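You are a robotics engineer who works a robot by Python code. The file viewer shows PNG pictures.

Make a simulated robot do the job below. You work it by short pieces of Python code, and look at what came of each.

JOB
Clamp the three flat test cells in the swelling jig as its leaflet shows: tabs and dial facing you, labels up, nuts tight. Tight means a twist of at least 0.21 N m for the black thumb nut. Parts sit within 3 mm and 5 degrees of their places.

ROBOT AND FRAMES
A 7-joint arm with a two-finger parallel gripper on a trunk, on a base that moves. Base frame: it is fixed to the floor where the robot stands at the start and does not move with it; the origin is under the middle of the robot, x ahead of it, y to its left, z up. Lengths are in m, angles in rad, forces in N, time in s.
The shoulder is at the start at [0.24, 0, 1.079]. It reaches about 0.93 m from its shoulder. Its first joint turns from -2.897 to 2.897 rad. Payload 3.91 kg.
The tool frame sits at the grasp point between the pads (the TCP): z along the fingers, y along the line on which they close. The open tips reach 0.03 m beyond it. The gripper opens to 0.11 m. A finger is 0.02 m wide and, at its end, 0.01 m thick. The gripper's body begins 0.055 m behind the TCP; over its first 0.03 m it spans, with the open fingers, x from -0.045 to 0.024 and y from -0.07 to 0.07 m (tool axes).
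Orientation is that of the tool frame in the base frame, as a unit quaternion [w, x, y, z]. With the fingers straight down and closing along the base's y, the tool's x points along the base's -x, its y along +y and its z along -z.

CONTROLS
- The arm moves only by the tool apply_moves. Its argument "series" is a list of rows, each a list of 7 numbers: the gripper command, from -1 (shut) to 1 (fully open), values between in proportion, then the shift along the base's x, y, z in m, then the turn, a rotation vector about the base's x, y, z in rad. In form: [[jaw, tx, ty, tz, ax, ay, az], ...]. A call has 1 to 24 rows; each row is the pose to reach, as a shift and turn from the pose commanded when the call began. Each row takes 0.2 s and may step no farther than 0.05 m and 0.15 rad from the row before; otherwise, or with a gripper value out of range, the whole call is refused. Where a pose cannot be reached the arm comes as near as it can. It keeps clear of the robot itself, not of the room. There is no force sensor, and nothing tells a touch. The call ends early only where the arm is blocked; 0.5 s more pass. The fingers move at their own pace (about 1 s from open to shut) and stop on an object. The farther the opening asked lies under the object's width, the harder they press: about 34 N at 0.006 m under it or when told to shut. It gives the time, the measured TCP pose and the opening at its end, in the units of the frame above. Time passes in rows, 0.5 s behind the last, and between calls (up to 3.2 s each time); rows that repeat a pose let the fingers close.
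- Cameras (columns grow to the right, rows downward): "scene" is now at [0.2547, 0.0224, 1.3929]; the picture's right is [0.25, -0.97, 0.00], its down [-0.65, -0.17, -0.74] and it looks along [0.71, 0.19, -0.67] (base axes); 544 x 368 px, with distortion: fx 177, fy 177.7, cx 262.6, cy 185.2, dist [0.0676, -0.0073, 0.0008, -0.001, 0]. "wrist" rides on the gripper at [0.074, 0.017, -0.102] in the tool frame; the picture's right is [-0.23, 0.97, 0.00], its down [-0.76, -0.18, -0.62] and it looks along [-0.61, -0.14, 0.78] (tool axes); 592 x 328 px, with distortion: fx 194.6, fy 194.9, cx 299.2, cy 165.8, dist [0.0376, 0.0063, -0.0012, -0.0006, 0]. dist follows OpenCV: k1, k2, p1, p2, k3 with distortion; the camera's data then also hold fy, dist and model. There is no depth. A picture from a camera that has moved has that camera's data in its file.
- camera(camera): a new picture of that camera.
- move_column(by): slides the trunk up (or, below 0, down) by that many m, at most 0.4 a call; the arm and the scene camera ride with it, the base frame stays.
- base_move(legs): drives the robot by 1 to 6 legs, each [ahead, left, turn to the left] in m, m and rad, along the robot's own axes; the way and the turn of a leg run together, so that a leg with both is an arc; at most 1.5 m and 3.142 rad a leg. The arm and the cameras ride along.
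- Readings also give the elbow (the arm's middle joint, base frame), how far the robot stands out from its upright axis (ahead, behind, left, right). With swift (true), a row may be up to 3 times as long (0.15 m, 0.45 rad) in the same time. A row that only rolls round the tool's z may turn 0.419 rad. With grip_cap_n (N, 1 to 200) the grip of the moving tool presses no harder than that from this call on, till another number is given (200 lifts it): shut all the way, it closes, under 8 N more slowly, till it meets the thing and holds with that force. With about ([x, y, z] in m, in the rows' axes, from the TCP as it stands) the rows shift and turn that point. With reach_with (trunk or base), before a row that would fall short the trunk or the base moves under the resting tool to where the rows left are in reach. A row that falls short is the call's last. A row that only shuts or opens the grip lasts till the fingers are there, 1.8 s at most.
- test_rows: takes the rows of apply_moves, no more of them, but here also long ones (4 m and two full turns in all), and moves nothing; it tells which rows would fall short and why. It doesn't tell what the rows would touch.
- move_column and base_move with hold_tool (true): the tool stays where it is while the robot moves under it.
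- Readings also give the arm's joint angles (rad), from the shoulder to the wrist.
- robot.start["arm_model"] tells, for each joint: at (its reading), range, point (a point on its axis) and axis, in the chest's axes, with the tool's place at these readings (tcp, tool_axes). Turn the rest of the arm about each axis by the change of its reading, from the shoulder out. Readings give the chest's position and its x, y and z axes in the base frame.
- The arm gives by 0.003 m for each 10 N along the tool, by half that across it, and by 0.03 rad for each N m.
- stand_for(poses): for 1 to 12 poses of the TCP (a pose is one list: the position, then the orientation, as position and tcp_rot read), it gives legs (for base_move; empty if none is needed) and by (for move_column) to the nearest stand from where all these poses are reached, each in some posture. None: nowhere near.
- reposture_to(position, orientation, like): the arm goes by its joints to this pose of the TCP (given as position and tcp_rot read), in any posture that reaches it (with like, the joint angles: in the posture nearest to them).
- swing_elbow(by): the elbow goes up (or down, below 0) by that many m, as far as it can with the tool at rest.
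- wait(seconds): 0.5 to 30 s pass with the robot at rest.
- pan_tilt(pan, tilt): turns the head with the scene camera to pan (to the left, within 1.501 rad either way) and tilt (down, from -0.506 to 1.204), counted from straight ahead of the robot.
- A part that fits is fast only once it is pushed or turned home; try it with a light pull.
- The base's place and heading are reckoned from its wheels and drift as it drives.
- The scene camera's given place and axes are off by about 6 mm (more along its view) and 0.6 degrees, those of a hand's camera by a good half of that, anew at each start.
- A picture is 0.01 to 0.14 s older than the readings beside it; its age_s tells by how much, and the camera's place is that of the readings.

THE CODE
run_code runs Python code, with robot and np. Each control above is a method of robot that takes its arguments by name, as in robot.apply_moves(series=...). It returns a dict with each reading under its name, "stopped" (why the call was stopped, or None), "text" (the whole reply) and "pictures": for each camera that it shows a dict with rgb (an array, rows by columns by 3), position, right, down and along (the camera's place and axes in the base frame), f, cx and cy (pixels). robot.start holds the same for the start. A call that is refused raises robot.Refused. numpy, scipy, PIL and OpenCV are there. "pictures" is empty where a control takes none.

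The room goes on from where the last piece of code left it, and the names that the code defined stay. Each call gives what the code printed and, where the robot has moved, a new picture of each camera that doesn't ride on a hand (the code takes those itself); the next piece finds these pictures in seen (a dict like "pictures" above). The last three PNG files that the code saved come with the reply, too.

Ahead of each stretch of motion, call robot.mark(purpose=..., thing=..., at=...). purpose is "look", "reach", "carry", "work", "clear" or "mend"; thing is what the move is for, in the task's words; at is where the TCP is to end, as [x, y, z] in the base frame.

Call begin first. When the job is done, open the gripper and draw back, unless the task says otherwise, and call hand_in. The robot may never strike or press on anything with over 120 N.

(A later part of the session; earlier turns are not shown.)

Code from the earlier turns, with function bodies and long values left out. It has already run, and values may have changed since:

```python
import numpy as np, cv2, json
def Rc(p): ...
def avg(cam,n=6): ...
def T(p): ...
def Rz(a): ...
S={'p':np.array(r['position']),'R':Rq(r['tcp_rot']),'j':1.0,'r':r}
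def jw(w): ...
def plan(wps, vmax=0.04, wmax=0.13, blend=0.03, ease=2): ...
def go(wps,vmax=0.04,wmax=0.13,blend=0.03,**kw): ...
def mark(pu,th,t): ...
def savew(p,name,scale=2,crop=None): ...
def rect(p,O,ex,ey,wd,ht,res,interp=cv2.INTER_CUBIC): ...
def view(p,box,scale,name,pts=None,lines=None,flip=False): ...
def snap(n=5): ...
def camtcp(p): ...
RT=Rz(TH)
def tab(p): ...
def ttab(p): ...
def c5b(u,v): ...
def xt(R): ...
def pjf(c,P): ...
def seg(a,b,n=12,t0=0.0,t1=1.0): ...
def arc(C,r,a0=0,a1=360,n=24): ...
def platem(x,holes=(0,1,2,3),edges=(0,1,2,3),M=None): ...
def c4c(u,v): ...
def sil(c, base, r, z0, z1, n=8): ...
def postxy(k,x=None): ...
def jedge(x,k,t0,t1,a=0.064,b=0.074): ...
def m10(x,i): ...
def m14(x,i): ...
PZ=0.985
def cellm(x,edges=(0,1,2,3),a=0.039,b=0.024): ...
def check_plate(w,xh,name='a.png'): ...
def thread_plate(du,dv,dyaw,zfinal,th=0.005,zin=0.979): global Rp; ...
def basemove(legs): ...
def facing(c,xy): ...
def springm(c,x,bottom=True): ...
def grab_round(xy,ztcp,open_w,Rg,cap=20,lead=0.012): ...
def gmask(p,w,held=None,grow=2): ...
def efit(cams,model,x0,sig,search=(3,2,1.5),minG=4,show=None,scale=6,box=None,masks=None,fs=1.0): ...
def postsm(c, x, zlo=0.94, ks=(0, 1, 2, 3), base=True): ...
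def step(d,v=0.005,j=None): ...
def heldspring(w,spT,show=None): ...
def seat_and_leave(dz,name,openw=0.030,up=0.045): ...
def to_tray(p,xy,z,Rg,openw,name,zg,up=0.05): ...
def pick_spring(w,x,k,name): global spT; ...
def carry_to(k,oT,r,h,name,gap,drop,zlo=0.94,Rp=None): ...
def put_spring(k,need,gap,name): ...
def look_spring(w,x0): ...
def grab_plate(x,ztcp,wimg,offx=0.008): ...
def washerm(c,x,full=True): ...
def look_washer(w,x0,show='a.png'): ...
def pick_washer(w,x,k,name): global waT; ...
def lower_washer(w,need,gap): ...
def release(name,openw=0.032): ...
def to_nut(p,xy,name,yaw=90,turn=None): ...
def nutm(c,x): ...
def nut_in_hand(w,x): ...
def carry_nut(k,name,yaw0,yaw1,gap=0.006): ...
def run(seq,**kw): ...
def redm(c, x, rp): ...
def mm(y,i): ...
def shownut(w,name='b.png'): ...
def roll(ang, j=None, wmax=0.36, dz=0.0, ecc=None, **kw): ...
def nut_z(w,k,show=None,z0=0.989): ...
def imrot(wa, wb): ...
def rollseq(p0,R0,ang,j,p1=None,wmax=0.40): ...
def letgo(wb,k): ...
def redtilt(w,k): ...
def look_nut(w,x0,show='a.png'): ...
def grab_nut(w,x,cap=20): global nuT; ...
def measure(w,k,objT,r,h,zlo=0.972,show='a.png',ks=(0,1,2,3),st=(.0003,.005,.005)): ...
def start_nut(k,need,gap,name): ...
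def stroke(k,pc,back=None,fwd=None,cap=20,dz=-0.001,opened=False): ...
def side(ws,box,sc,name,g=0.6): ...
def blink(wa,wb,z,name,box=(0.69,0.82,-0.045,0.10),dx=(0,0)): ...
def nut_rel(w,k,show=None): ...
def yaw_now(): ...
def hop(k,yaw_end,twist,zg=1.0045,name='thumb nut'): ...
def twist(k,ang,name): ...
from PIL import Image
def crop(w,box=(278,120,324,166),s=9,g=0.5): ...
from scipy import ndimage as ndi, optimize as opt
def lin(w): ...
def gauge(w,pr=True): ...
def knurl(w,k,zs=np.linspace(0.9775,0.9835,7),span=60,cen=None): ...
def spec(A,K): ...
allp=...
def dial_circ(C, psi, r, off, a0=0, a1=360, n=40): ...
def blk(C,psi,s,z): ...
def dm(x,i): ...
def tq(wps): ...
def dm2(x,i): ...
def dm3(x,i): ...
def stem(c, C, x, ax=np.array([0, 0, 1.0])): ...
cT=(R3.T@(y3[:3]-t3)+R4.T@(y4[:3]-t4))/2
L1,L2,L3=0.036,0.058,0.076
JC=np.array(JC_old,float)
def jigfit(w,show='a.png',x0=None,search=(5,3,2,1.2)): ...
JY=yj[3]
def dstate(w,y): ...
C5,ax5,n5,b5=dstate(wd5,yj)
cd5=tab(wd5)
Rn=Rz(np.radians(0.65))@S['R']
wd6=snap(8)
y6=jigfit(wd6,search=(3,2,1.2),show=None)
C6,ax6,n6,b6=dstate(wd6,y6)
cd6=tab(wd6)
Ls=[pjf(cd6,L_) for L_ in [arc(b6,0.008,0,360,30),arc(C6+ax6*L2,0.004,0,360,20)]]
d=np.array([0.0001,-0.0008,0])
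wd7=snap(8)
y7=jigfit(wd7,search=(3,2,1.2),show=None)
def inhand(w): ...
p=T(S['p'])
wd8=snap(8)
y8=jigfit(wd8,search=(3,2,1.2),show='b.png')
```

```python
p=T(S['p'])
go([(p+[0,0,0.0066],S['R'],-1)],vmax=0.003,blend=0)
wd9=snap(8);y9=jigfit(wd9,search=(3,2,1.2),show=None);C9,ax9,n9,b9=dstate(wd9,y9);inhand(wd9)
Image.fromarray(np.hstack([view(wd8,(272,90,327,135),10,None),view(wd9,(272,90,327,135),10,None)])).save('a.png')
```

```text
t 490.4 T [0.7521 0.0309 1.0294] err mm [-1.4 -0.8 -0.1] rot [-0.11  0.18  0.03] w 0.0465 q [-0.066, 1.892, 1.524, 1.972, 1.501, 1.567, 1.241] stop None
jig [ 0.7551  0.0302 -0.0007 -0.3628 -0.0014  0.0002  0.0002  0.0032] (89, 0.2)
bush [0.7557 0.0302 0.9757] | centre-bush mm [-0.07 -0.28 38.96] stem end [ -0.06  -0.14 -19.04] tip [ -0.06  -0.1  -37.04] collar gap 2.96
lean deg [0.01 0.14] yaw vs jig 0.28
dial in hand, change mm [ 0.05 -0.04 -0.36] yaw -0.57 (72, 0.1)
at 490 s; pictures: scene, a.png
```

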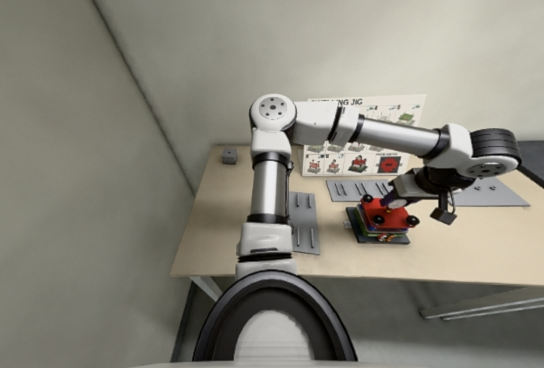

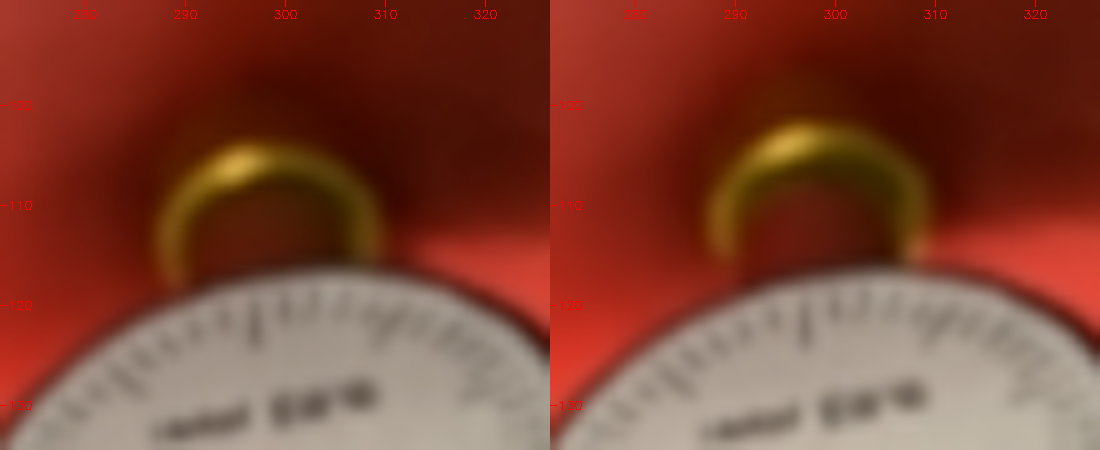

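```python
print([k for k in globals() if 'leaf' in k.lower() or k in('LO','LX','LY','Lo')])
# step 12 lies near the leaflet's foot
P12=np.array([1.002,0.11,0.918]);res=[]
for k,v in allp.items():
    if v['f']<190: continue
    c_=tab(v);q=(P12-c_['position'])@Rc(c_)
    if q[2]<0.05 or abs(q[0]/q[2])>1.5: continue
    uv=pjf(c_,P12)[0]
    if not(25<uv[0]<567 and 25<uv[1]<303): continue
    m=gmask(v,v.get('w',0.04),grow=14)
    if m[int(uv[1]),int(uv[0])]: continue
    res.append((round(q[2],3),k,uv.round()))
res.sort(key=lambda a:a[0]);print(res[:12])
ey=np.array([0.985-1.11,0,0.881-1.15]);ey/=np.linalg.norm(ey)
O=np.array([0.985,0.235,0.881])-ey*0.095
ims=[rect(tab(allp[k]),O,np.array([0,-1.,0]),ey,0.33,0.095,0.00025) for _,k,_ in [res[0],res[2],res[5]]]
Image.fromarray(np.vstack(ims)).save('a.png')
```

```text
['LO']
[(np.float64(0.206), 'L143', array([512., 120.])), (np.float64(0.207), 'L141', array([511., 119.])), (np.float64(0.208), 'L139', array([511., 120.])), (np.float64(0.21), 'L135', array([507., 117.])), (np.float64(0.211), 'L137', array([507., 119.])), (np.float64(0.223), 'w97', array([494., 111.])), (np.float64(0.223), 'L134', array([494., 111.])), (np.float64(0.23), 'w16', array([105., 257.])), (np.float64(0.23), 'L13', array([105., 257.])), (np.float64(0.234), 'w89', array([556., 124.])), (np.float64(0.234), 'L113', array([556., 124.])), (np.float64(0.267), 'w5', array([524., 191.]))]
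at 490 s; pictures: a.png
```

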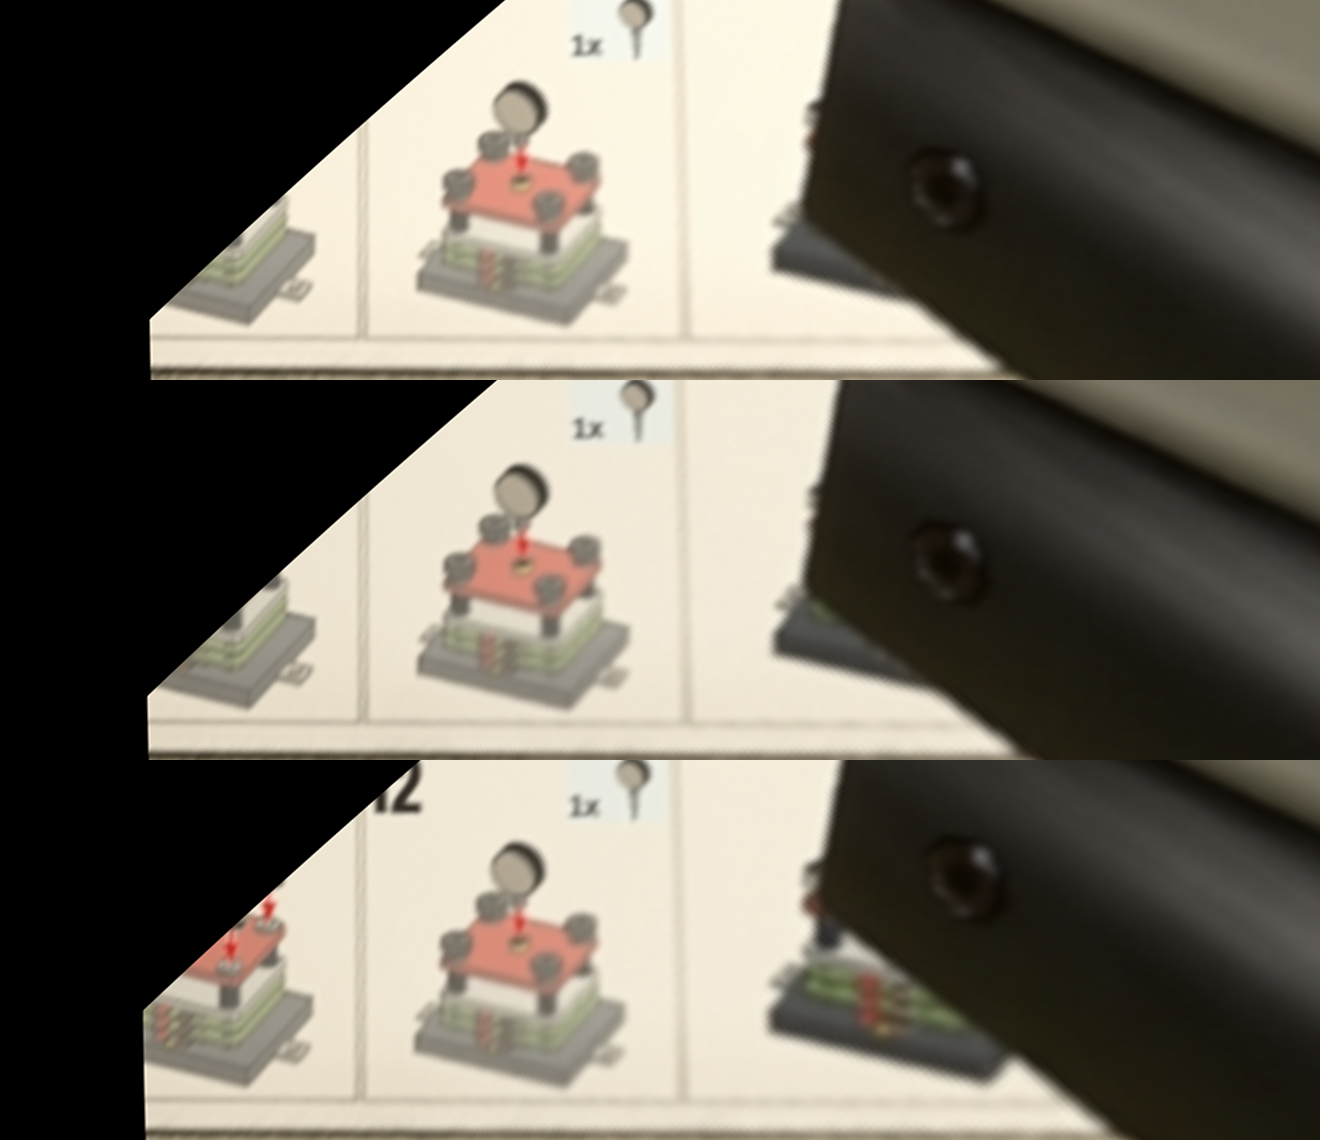

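```python
p=T(S['p']);mark('work','dial gauge',p+[0,0,-0.003])
go([(p+[0,0,0.041],S['R'],-1)][:1],vmax=0.010,blend=0,grip_cap_n=200) if False else None
seq=[(S['p']+[0,0,z],S['R'],-1) for z in (0.004,0.013,0.024,0.034,0.040,0.041,0.037,0.031,0.0255,0.023)]
run(seq,grip_cap_n=200)
wd10=snap(8);y10=jigfit(wd10,search=(3,2,1.2),show=None);C10,ax10,n10,b10=dstate(wd10,y10);inhand(wd10)
Image.fromarray(np.hstack([view(wd6,(272,70,322,125),11,None),view(wd10,(272,70,322,125),11,None)])).save('a.png')
```

```text
t 492.6 T [0.7523 0.0294 1.0514] err mm [-1.2 -2.3 -1.1] rot [-0.11  0.18  0.03] w 0.0465 q [-0.072, 1.918, 1.487, 1.953, 1.463, 1.592, 1.262] stop None
jig [ 0.7554  0.0297 -0.0004 -0.2581 -0.0014  0.0001  0.0001  0.0033] (109, 0.13)
bush [0.756  0.0296 0.976 ] | centre-bush mm [ 1.46 -0.2  60.77] stem end [ 1.54 -0.13  2.77] tip [  1.57  -0.11 -15.23] collar gap 24.77
lean deg [0.09 0.06] yaw vs jig 0.22
dial in hand, change mm [ 0.07 -0.09 -0.36] yaw -0.74 (73, 0.1)
at 493 s; pictures: scene, a.png
```

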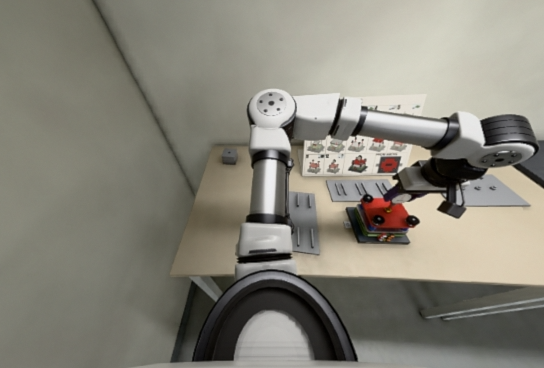

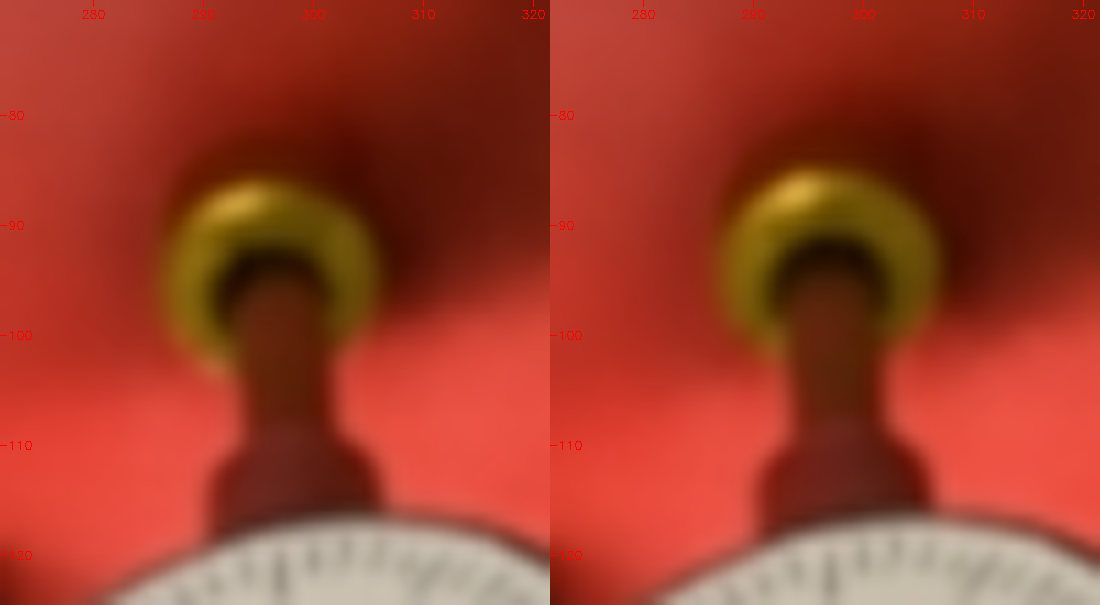

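```python
p=T(S['p']);d=np.array([-0.0012,0.0,0])
go([(p+d+[0,0,-0.0005],S['R'],-1),(p+d+[0,0,-0.010],S['R'],-1)],vmax=[0.0012,0.004],blend=0)
wd11=snap(6);y11=jigfit(wd11,search=(3,2,1.2),show=None);C11,ax11,n11,b11=dstate(wd11,y11)
gp=(C11+ax11*L1-b11)[2]
assert gp<0.018
p=T(S['p']);zseat=p[2]-gp;print('cmd z at seat',zseat)
go([(np.r_[p[:2]+[0.0003,0],zseat-0.0095],S['R'],-1)],vmax=0.004,blend=0)
wd12=snap(8);y12=jigfit(wd12,search=(3,2,1.2),show=None);C12,ax12,n12,b12=dstate(wd12,y12);inhand(wd12)
Image.fromarray(np.hstack([view(wd8,(272,90,327,135),10,None),view(wd12,(272,90,327,135),10,None)])).save('a.png')
```

```text
t 493.9 T [0.7514 0.031  1.0421] err mm [-0.9 -0.7 -0.4] rot [-0.11  0.18  0.03] w 0.0465 q [-0.07, 1.908, 1.503, 1.969, 1.478, 1.578, 1.246] stop None
jig [ 0.7557  0.0303  0.     -0.3141 -0.0014  0.0002  0.0001  0.0033] (97, 0.13)
bush [0.7563 0.0301 0.9764] | centre-bush mm [-1.16  0.42 50.68] stem end [-1.04  0.53 -7.32] tip [ -1.01   0.56 -25.32] collar gap 14.68
lean deg [0.11 0.11] yaw vs jig 0.23
cmd z at seat 1.027855468688843
t 495.7 T [0.7515 0.0299 1.0261] err mm [-1.  -1.8  7.7] rot [-0.17 -0.51  0.01] w 0.0465 q [-0.065, 1.894, 1.534, 1.983, 1.517, 1.559, 1.227] stop None
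jig [ 0.7559  0.0299 -0.0002 -0.2884 -0.0014  0.0002  0.0002  0.0032] (80, 0.18)
bush [0.7565 0.0298 0.9762] | centre-bush mm [-0.59  0.21 35.86] stem end [  0.28   0.17 -22.14] tip [  0.55   0.16 -40.13] collar gap -0.14
lean deg [ 0.86 -0.04] yaw vs jig 0.33
dial in hand, change mm [-0.06 -0.05 -0.29] yaw -0.46 (72, 0.09)
at 496 s; pictures: scene, a.png
```

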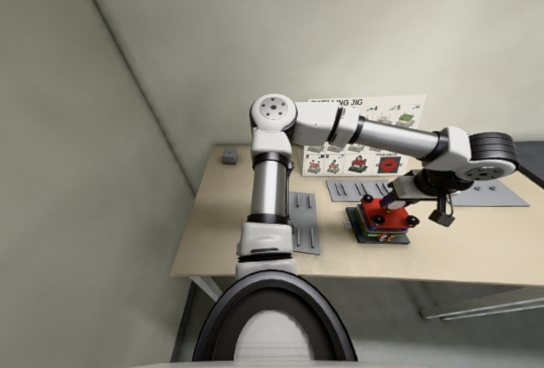

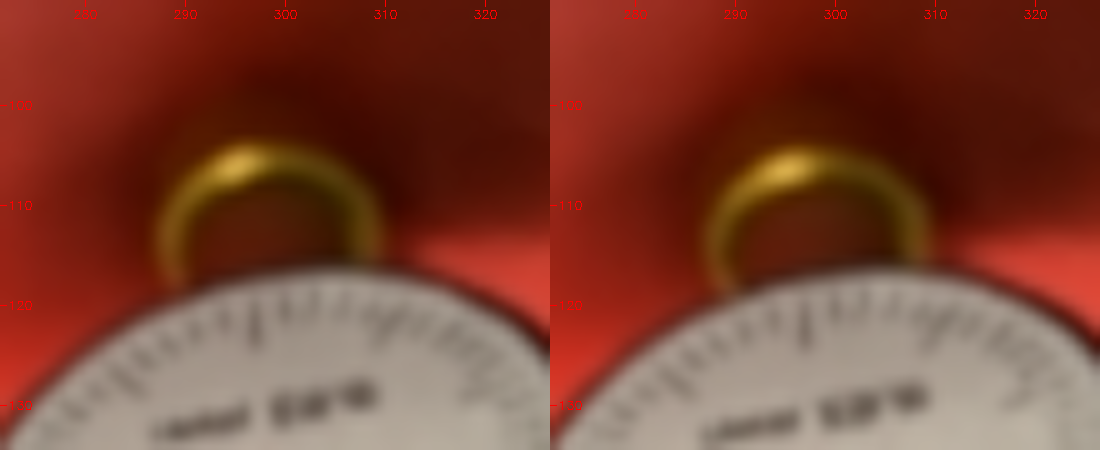

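```python
p=T(S['p'])
go([(np.r_[p[:2],1.0280],S['R'],-1)],vmax=0.003,blend=0)
wd13=snap(8);y13=jigfit(wd13,search=(3,2,1.2),show=None);C13,ax13,n13,b13=dstate(wd13,y13);inhand(wd13)
Image.fromarray(np.hstack([view(wd12,(272,90,327,135),8,None),view(wd13,(272,90,327,135),8,None),view(wd9,(272,90,327,135),8,None)])).save('a.png')
```

```text
t 496.9 T [0.7513 0.0297 1.0264] err mm [-1.3 -2.  -1.6] rot [-0.09  0.06 -0.08] w 0.0465 q [-0.066, 1.894, 1.531, 1.979, 1.504, 1.56, 1.234] stop None
jig [ 0.7563  0.0293 -0.0006 -0.2839 -0.0014  0.0002  0.0001  0.0032] (80, 0.19)
bush [0.7569 0.0292 0.9758] | centre-bush mm [-0.96  0.24 36.14] stem end [ -0.77   0.28 -21.86] tip [ -0.71   0.3  -39.86] collar gap 0.14
lean deg [0.19 0.05] yaw vs jig 0.26
dial in hand, change mm [-0.05 -0.05 -0.06] yaw -0.37 (72, 0.1)
at 497 s; pictures: scene, a.png
```

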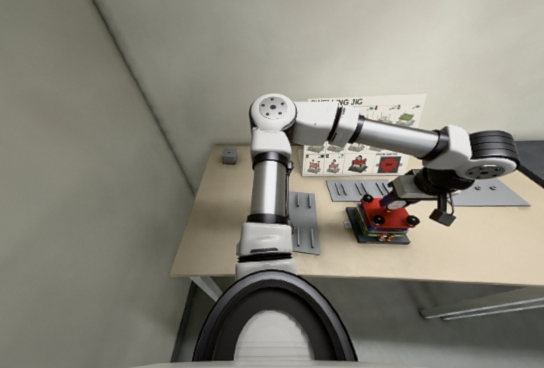

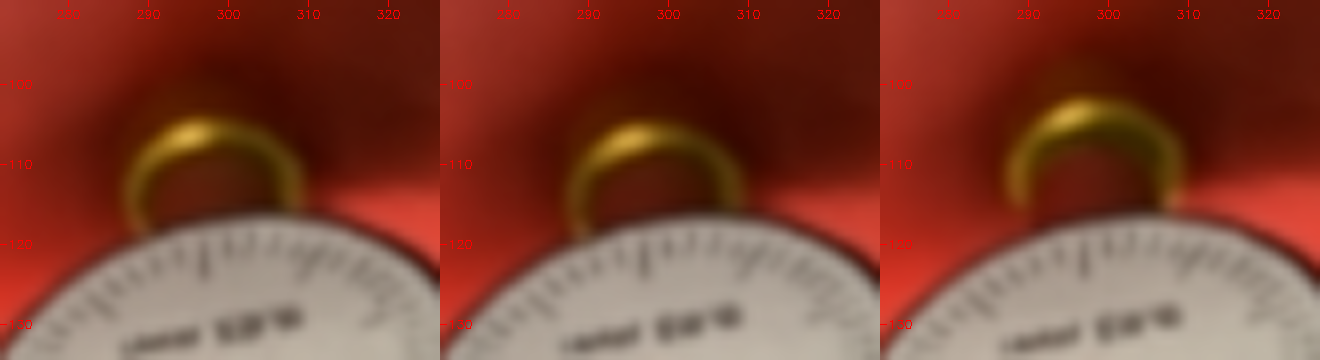

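```python
def reg(a,b,mask):
    A=a['rgb'].astype(np.float32).mean(2);B=b['rgb'].astype(np.float32).mean(2)
    hp=lambda X:np.log(X+5)-ndi.gaussian_filter(np.log(X+5),2.5)
    A=hp(A);B=hp(B);yy,xx=np.nonzero(mask);Bs=ndi.spline_filter(B,3)
    def f(x):
        return ndi.map_coordinates(Bs,[yy+x[1]+x[3]*(yy-yy.mean())/20,xx+x[0]],order=3,prefilter=False)*x[2]-A[yy,xx]
    return opt.least_squares(f,[0,0,1,0],diff_step=None).x
m=np.zeros((328,592),np.uint8);cv2.fillConvexPoly(m,cv2.convexHull(pjf(cd5,dial_circ(C5,JY,0.0235,0.009)).round().astype(np.int32)),1)
for nm in ['wd5','wd6','wd7','wd8','wd9','wd10','wd11','wd12','wd13']:
    v=globals()[nm];print(nm,reg(wd7,v,m).round(3),'cmd z',round(v['cmd'][2],4),'tp z',v['tp'][2],'cam tcp z',round(camtcp(v)[0][2],4),'chest',v['chest'][2],v['q'])
```

```text
wd5 [ 0.005  0.112  0.983 -0.26 ] cmd z 1.0779 tp z 1.0781 cam tcp z 1.0772 chest 1.1321 [-0.072, 1.941, 1.442, 1.92, 1.428, 1.625, 1.302]
wd6 [-0.042 -0.078  1.003 -0.072] cmd z 1.0534 tp z 1.0542 cam tcp z 1.0536 chest 1.1321 [-0.073, 1.918, 1.48, 1.958, 1.461, 1.595, 1.258]
wd7 [0. 0. 1. 0.] cmd z 1.0414 tp z 1.0416 cam tcp z 1.0413 chest 1.1321 [-0.066, 1.904, 1.504, 1.963, 1.482, 1.581, 1.25]
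wd8 [0.045 0.141 0.979 0.171] cmd z 1.0229 tp z 1.0275 cam tcp z 1.0254 chest 1.133 [-0.063, 1.888, 1.531, 1.976, 1.51, 1.564, 1.236]
wd9 [0.059 0.231 0.983 0.198] cmd z 1.0295 tp z 1.0294 cam tcp z 1.0298 chest 1.1327 [-0.066, 1.892, 1.524, 1.972, 1.501, 1.567, 1.241]
wd10 [0.019 0.177 0.996 0.207] cmd z 1.0525 tp z 1.0514 cam tcp z 1.052 chest 1.1324 [-0.072, 1.918, 1.487, 1.953, 1.463, 1.592, 1.262]
wd11 [-0.014 -0.08   1.002 -0.092] cmd z 1.0425 tp z 1.0421 cam tcp z 1.042 chest 1.1324 [-0.07, 1.908, 1.503, 1.969, 1.478, 1.578, 1.246]
wd12 [0.124 0.472 0.966 0.381] cmd z 1.0184 tp z 1.0261 cam tcp z 1.0277 chest 1.1327 [-0.065, 1.894, 1.534, 1.983, 1.517, 1.559, 1.227]
wd13 [0.048 0.102 0.982 0.088] cmd z 1.028 tp z 1.0264 cam tcp z 1.0272 chest 1.1323 [-0.066, 1.894, 1.531, 1.979, 1.504, 1.56, 1.234]
at 497 s; pictures: none, as the robot has not moved
```

```python
p=T(S['p'])
go([(np.r_[p[:2],1.0292],S['R'],-1)],vmax=0.003,blend=0)
wd14=snap(8);y14=jigfit(wd14,search=(3,2,1.2),show=None);C14,ax14,n14,b14=dstate(wd14,y14);print(reg(wd7,wd14,m).round(3),camtcp(wd14)[0][2])
Image.fromarray(np.hstack([view(wd13,(272,90,327,135),8,None),view(wd14,(272,90,327,135),8,None),view(wd9,(272,90,327,135),8,None)])).save('a.png')
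```

```text
t 497.5 T [0.7516 0.0299 1.0298] err mm [-0.9 -1.9  0.6] rot [-0.11  0.31 -0.09] w 0.0465 q [-0.066, 1.895, 1.525, 1.977, 1.499, 1.562, 1.237] stop None
jig [ 0.756   0.0297 -0.0005 -0.3027 -0.0013  0.0002  0.0002  0.0032] (82, 0.11)
bush [0.7566 0.0296 0.9759] | centre-bush mm [-1.01  0.14 38.4 ] stem end [ -0.97   0.18 -19.6 ] tip [ -0.95   0.19 -37.6 ] collar gap 2.4
lean deg [0.04 0.03] yaw vs jig 0.25
[ 0.039  0.024  0.991 -0.047] 1.0287052758499469
at 498 s; pictures: scene, a.png
```

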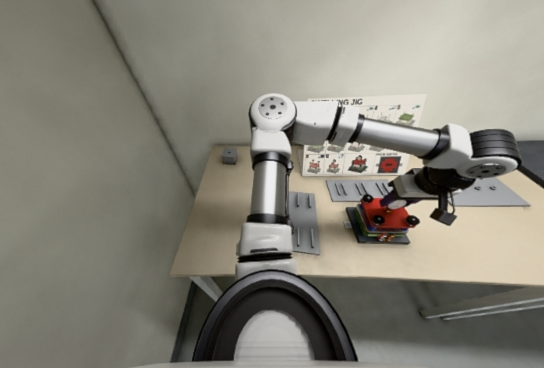

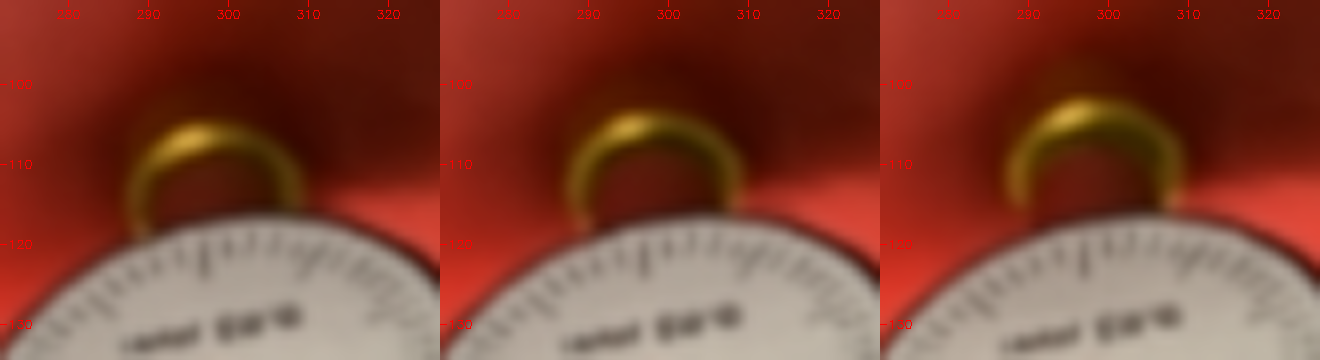

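```python
p=T(S['p']);mark('work','dial gauge',p+[0,0,-0.0024])
seq=[(S['p']+[0,0,z],S['R'],-1) for z in (0.004,0.013,0.024,0.034,0.040,0.041,0.037,0.031,0.026,0.0235)]
run(seq)
wd15=snap(8);y15=jigfit(wd15,search=(3,2,1.2),show=None);C15,ax15,n15,b15=dstate(wd15,y15);print(reg(wd7,wd15,m).round(3))
view(wd15,(272,70,322,125),11,'a.png');
```

```text
t 499.8 T [0.7509 0.0306 1.0531] err mm [-1.6 -1.1  0.4] rot [ 0.02  0.19 -0.06] w 0.0465 q [-0.072, 1.923, 1.485, 1.958, 1.457, 1.59, 1.257] stop None
jig [ 0.7556  0.0306 -0.0005 -0.301  -0.0014  0.0002  0.0002  0.0033] (98, 0.11)
bush [0.7562 0.0306 0.9758] | centre-bush mm [-1.28 -0.06 61.75] stem end [-1.31  0.12  3.75] tip [ -1.33   0.17 -14.25] collar gap 25.75
lean deg [-0.04  0.17] yaw vs jig 0.3
[-0.045 -0.146  1.018 -0.197]
at 500 s; pictures: scene, a.png
```

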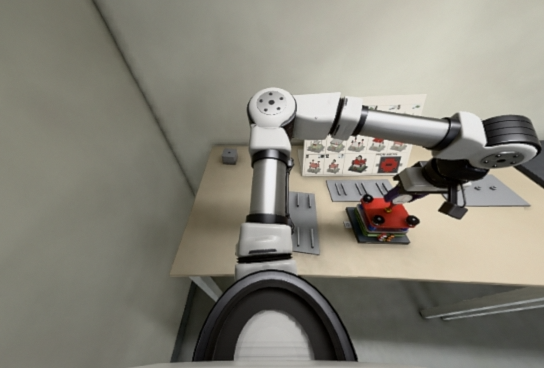

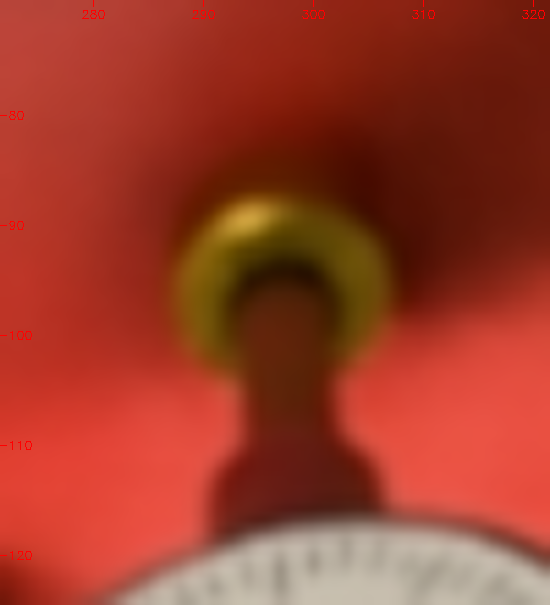

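```python
p=T(S['p']);d=np.array([0.0008,0.0,0])
go([(p+d+[0,0,-0.001],S['R'],-1),(p+d+[0,0,-0.011],S['R'],-1)],vmax=[0.0012,0.004],blend=0)
wd16=snap(4);y16=jigfit(wd16,search=(3,2,1.2),show=None);C16,ax16,n16,b16=dstate(wd16,y16)
assert (C16+ax16*L1-b16)[2]<0.018
p=T(S['p'])
go([(np.r_[p[:2],1.0150],S['R'],-1)],vmax=0.004,blend=0)
wd17=snap(6);y17=jigfit(wd17,search=(3,2,1.2),show=None);dstate(wd17,y17);print(reg(wd7,wd17,m).round(3))
go([(np.r_[p[:2],1.0262],S['R'],-1)],vmax=0.004,blend=0)
wd18=snap(8);y18=jigfit(wd18,search=(3,2,1.2),show=None);dstate(wd18,y18);inhand(wd18)
Image.fromarray(np.hstack([view(wd12,(272,90,327,135),8,None),view(wd17,(272,90,327,135),8,None),view(wd18,(272,90,327,135),8,None)])).save('a.png')
```

```text
t 501.3 T [0.751  0.0306 1.0421] err mm [-2.3 -1.2  0.4] rot [0.   0.19 0.05] w 0.0465 q [-0.066, 1.913, 1.506, 1.963, 1.475, 1.578, 1.25] stop None
jig [ 0.7561  0.0306 -0.0002 -0.2797 -0.0014  0.0002  0.0002  0.0033] (98, 0.12)
bush [0.7567 0.0305 0.9762] | centre-bush mm [-0.87 -0.45 51.07] stem end [-0.83 -0.14 -6.93] tip [ -0.82  -0.04 -24.93] collar gap 15.07
lean deg [0.04 0.31] yaw vs jig 0.25
t 503.0 T [0.7526 0.0294 1.0266] err mm [-0.8 -2.3 11.6] rot [-0.23 -0.76 -0.22] w 0.0465 q [-0.063, 1.895, 1.539, 1.981, 1.52, 1.553, 1.229] stop None
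jig [ 0.7553  0.0304 -0.0001 -0.2224 -0.0013  0.0002  0.0001  0.0032] (78, 0.1)
bush [0.7559 0.0302 0.9764] | centre-bush mm [ 0.27 -0.07 35.7 ] stem end [  1.39  -0.24 -22.29] tip [  1.74  -0.29 -40.29] collar gap -0.3
lean deg [ 1.11 -0.16] yaw vs jig 0.3
[0.211 0.816 0.951 0.645]
t 504.0 T [0.7525 0.0292 1.0267] err mm [-0.8 -2.5  0.5] rot [-0.08 -0.05 -0.08] w 0.0465 q [-0.065, 1.897, 1.534, 1.977, 1.504, 1.557, 1.236] stop None
jig [ 0.756   0.0299 -0.     -0.4124 -0.0014  0.0002  0.0002  0.0033] (78, 0.12)
bush [0.7567 0.0298 0.9763] | centre-bush mm [ 0.19 -0.43 35.72] stem end [  0.52  -0.28 -22.28] tip [  0.63  -0.23 -40.28] collar gap -0.28
lean deg [0.33 0.15] yaw vs jig 0.32
dial in hand, change mm [ 0.12  0.02 -1.04] yaw -0.68 (73, 0.2)
at 504 s; pictures: scene, a.png
```

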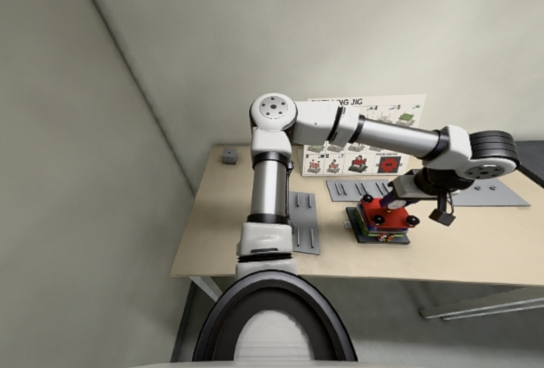

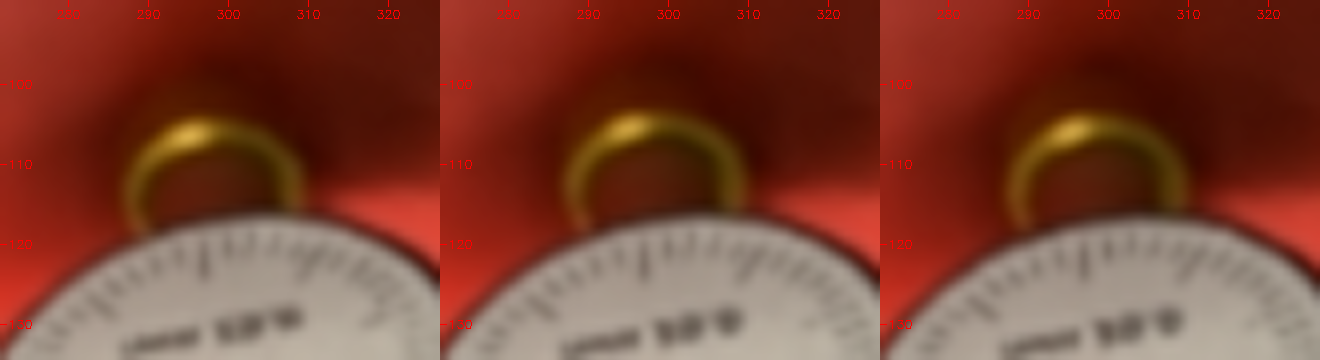

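```python
p=T(S['p']);zt=(RT.T@S['R'])[:,2];fin=np.array([0.675,0.035,1.125])
mark('clear','dial gauge',fin)
seq=[(S['p'],S['R'],jw(0.066))]+plan([(p-zt*0.05,S['R'],jw(0.066)),(fin,S['R'],jw(0.09))],vmax=[0.016,0.03],blend=0.02)
seq=[seq[0]]+[(a,b,max(j,jw(0.066))) for a,b,j in seq[1:]]
run(seq)
wf=snap(10);savew(wf,'cur.png');sf=avg('scene',10)
view(sf,(335,165,435,255),9,'a.png');
```

```text
t 506.3 T [0.6731 0.0331 1.1244] err mm [-1.9 -1.9 -0.6] rot [-0.32  0.17 -0.12] w 0.0899 q [-0.007, 1.97, 1.281, 2.016, 1.318, 1.754, 1.096] stop None
at 506 s; pictures: scene, cur.png, a.png
```

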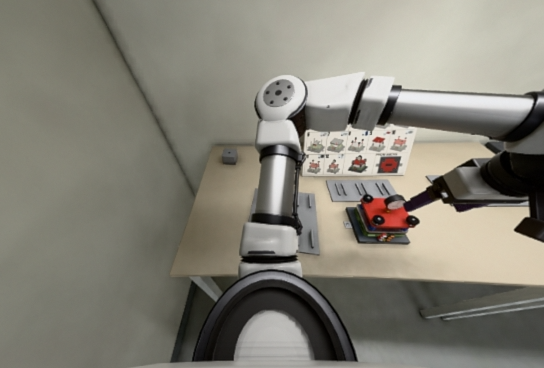

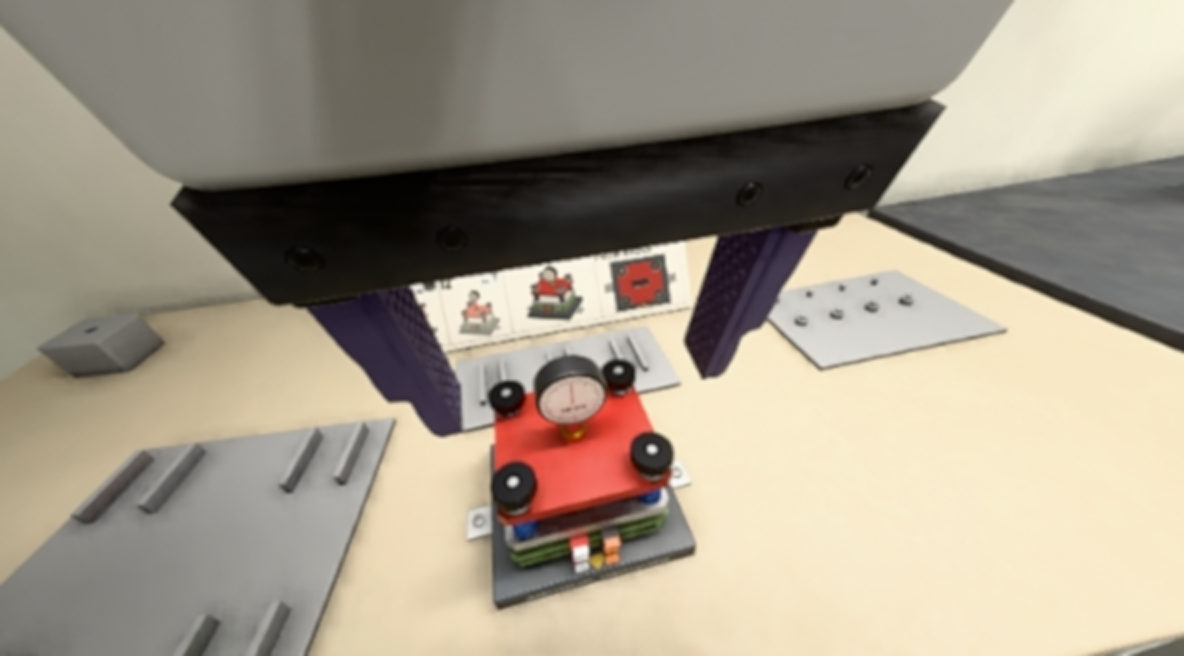

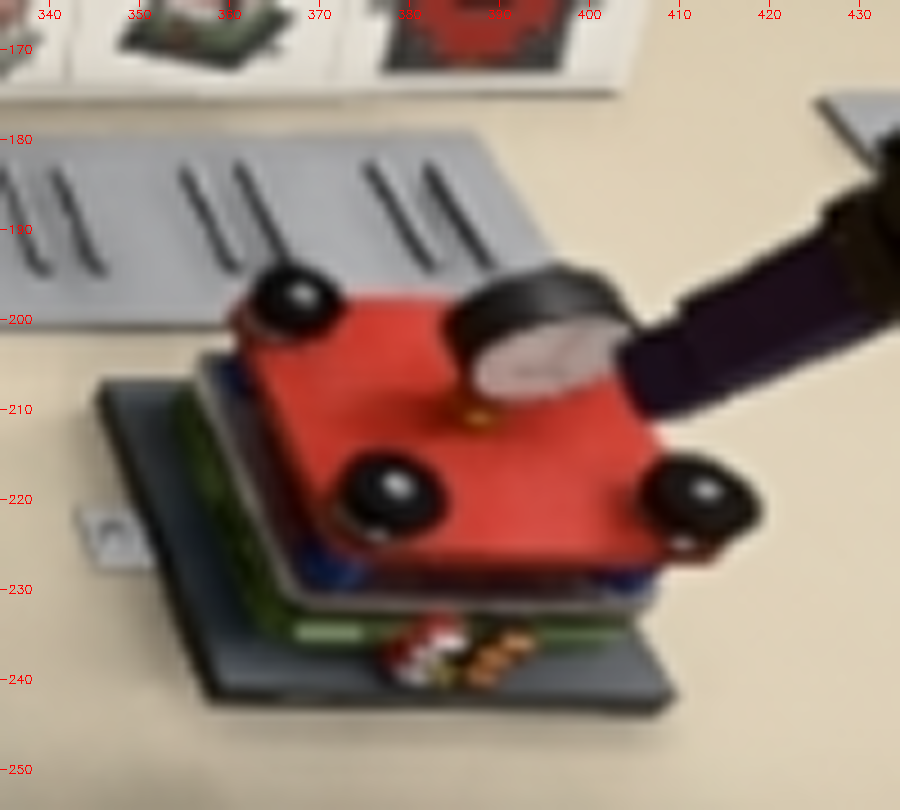

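```python
def final(w,show=None):
    c=tab(w)
    yj_,e=efit([c],lambda y,i:[arc(postxy(q,y[:4])+[0,0,PZ+y[2]],y[4],0,360,20) for q in range(4)],[JC[0],JC[1],0,JY,0.0033],[.003,.003,.002,.6,.0003],search=(3,2,1.2))
    b=np.array([yj_[0]+0.0005,yj_[1]-0.0001,0.9764+yj_[2]])
    y,e2=efit([c],dm3,np.r_[b+[0,0,0.036],yj_[3]],[.002,.002,.002,5],search=(3,2,1.2),show=show,scale=10)
    print('jig',yj_,e,'dial centre - bush mm',((y[:3]-b)*1e3).round(2),'yaw vs jig',round(y[3]-yj_[3],2),'+-',efit.sd[3].round(2),e2)
final(wf,'b.png')
r=robot.wait(seconds=3);S['r']=r
wf2=snap(10);final(wf2)
im=view(wf2,(235,15,370,160),7,None);Image.fromarray(np.ascontiguousarray(im[::-1,::-1])).save('a.png')
```

```text
jig [ 0.7552  0.0292 -0.0005 -0.342   0.0034] (80, 0.11) dial centre - bush mm [ 0.45 -0.15 35.3 ] yaw vs jig -0.82 +- 0.77 (84, 0.1)
jig [ 0.7551  0.0292 -0.0006 -0.3607  0.0034] (80, 0.1) dial centre - bush mm [ 0.5  -0.13 35.32] yaw vs jig -0.71 +- 0.78 (84, 0.1)
at 509 s; pictures: scene, b.png, a.png
```

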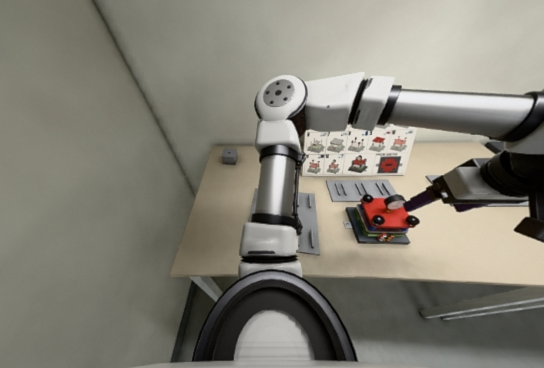

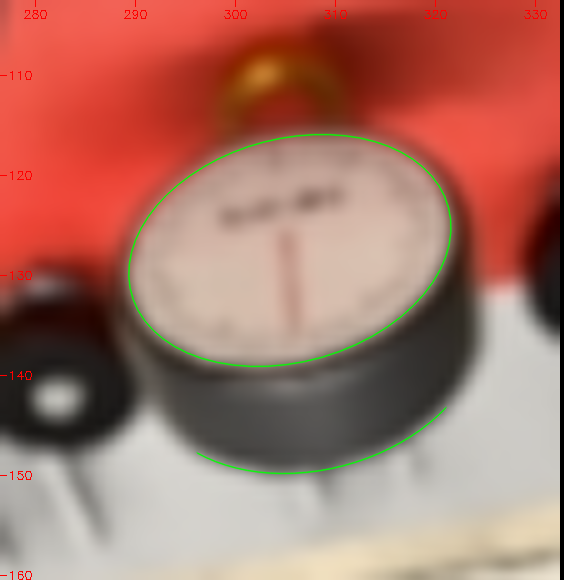

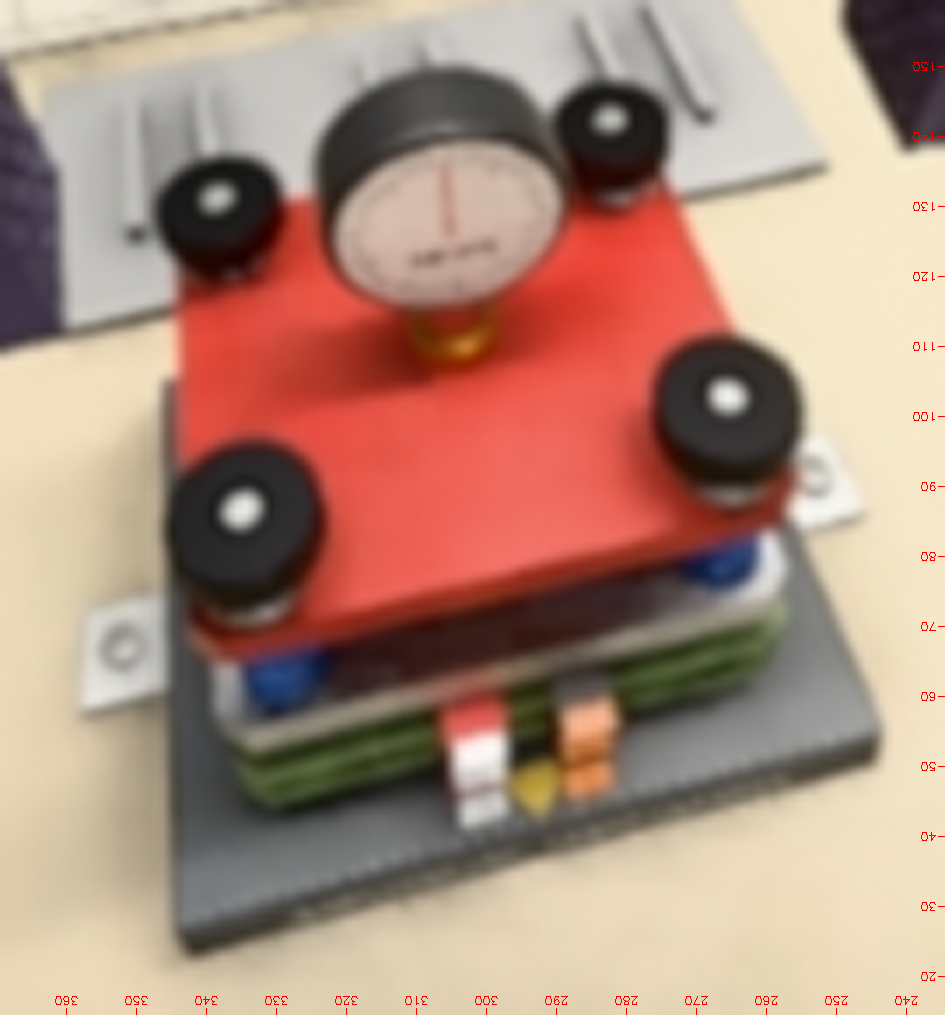

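Request:
hand_in()

```text
Handed in.
```

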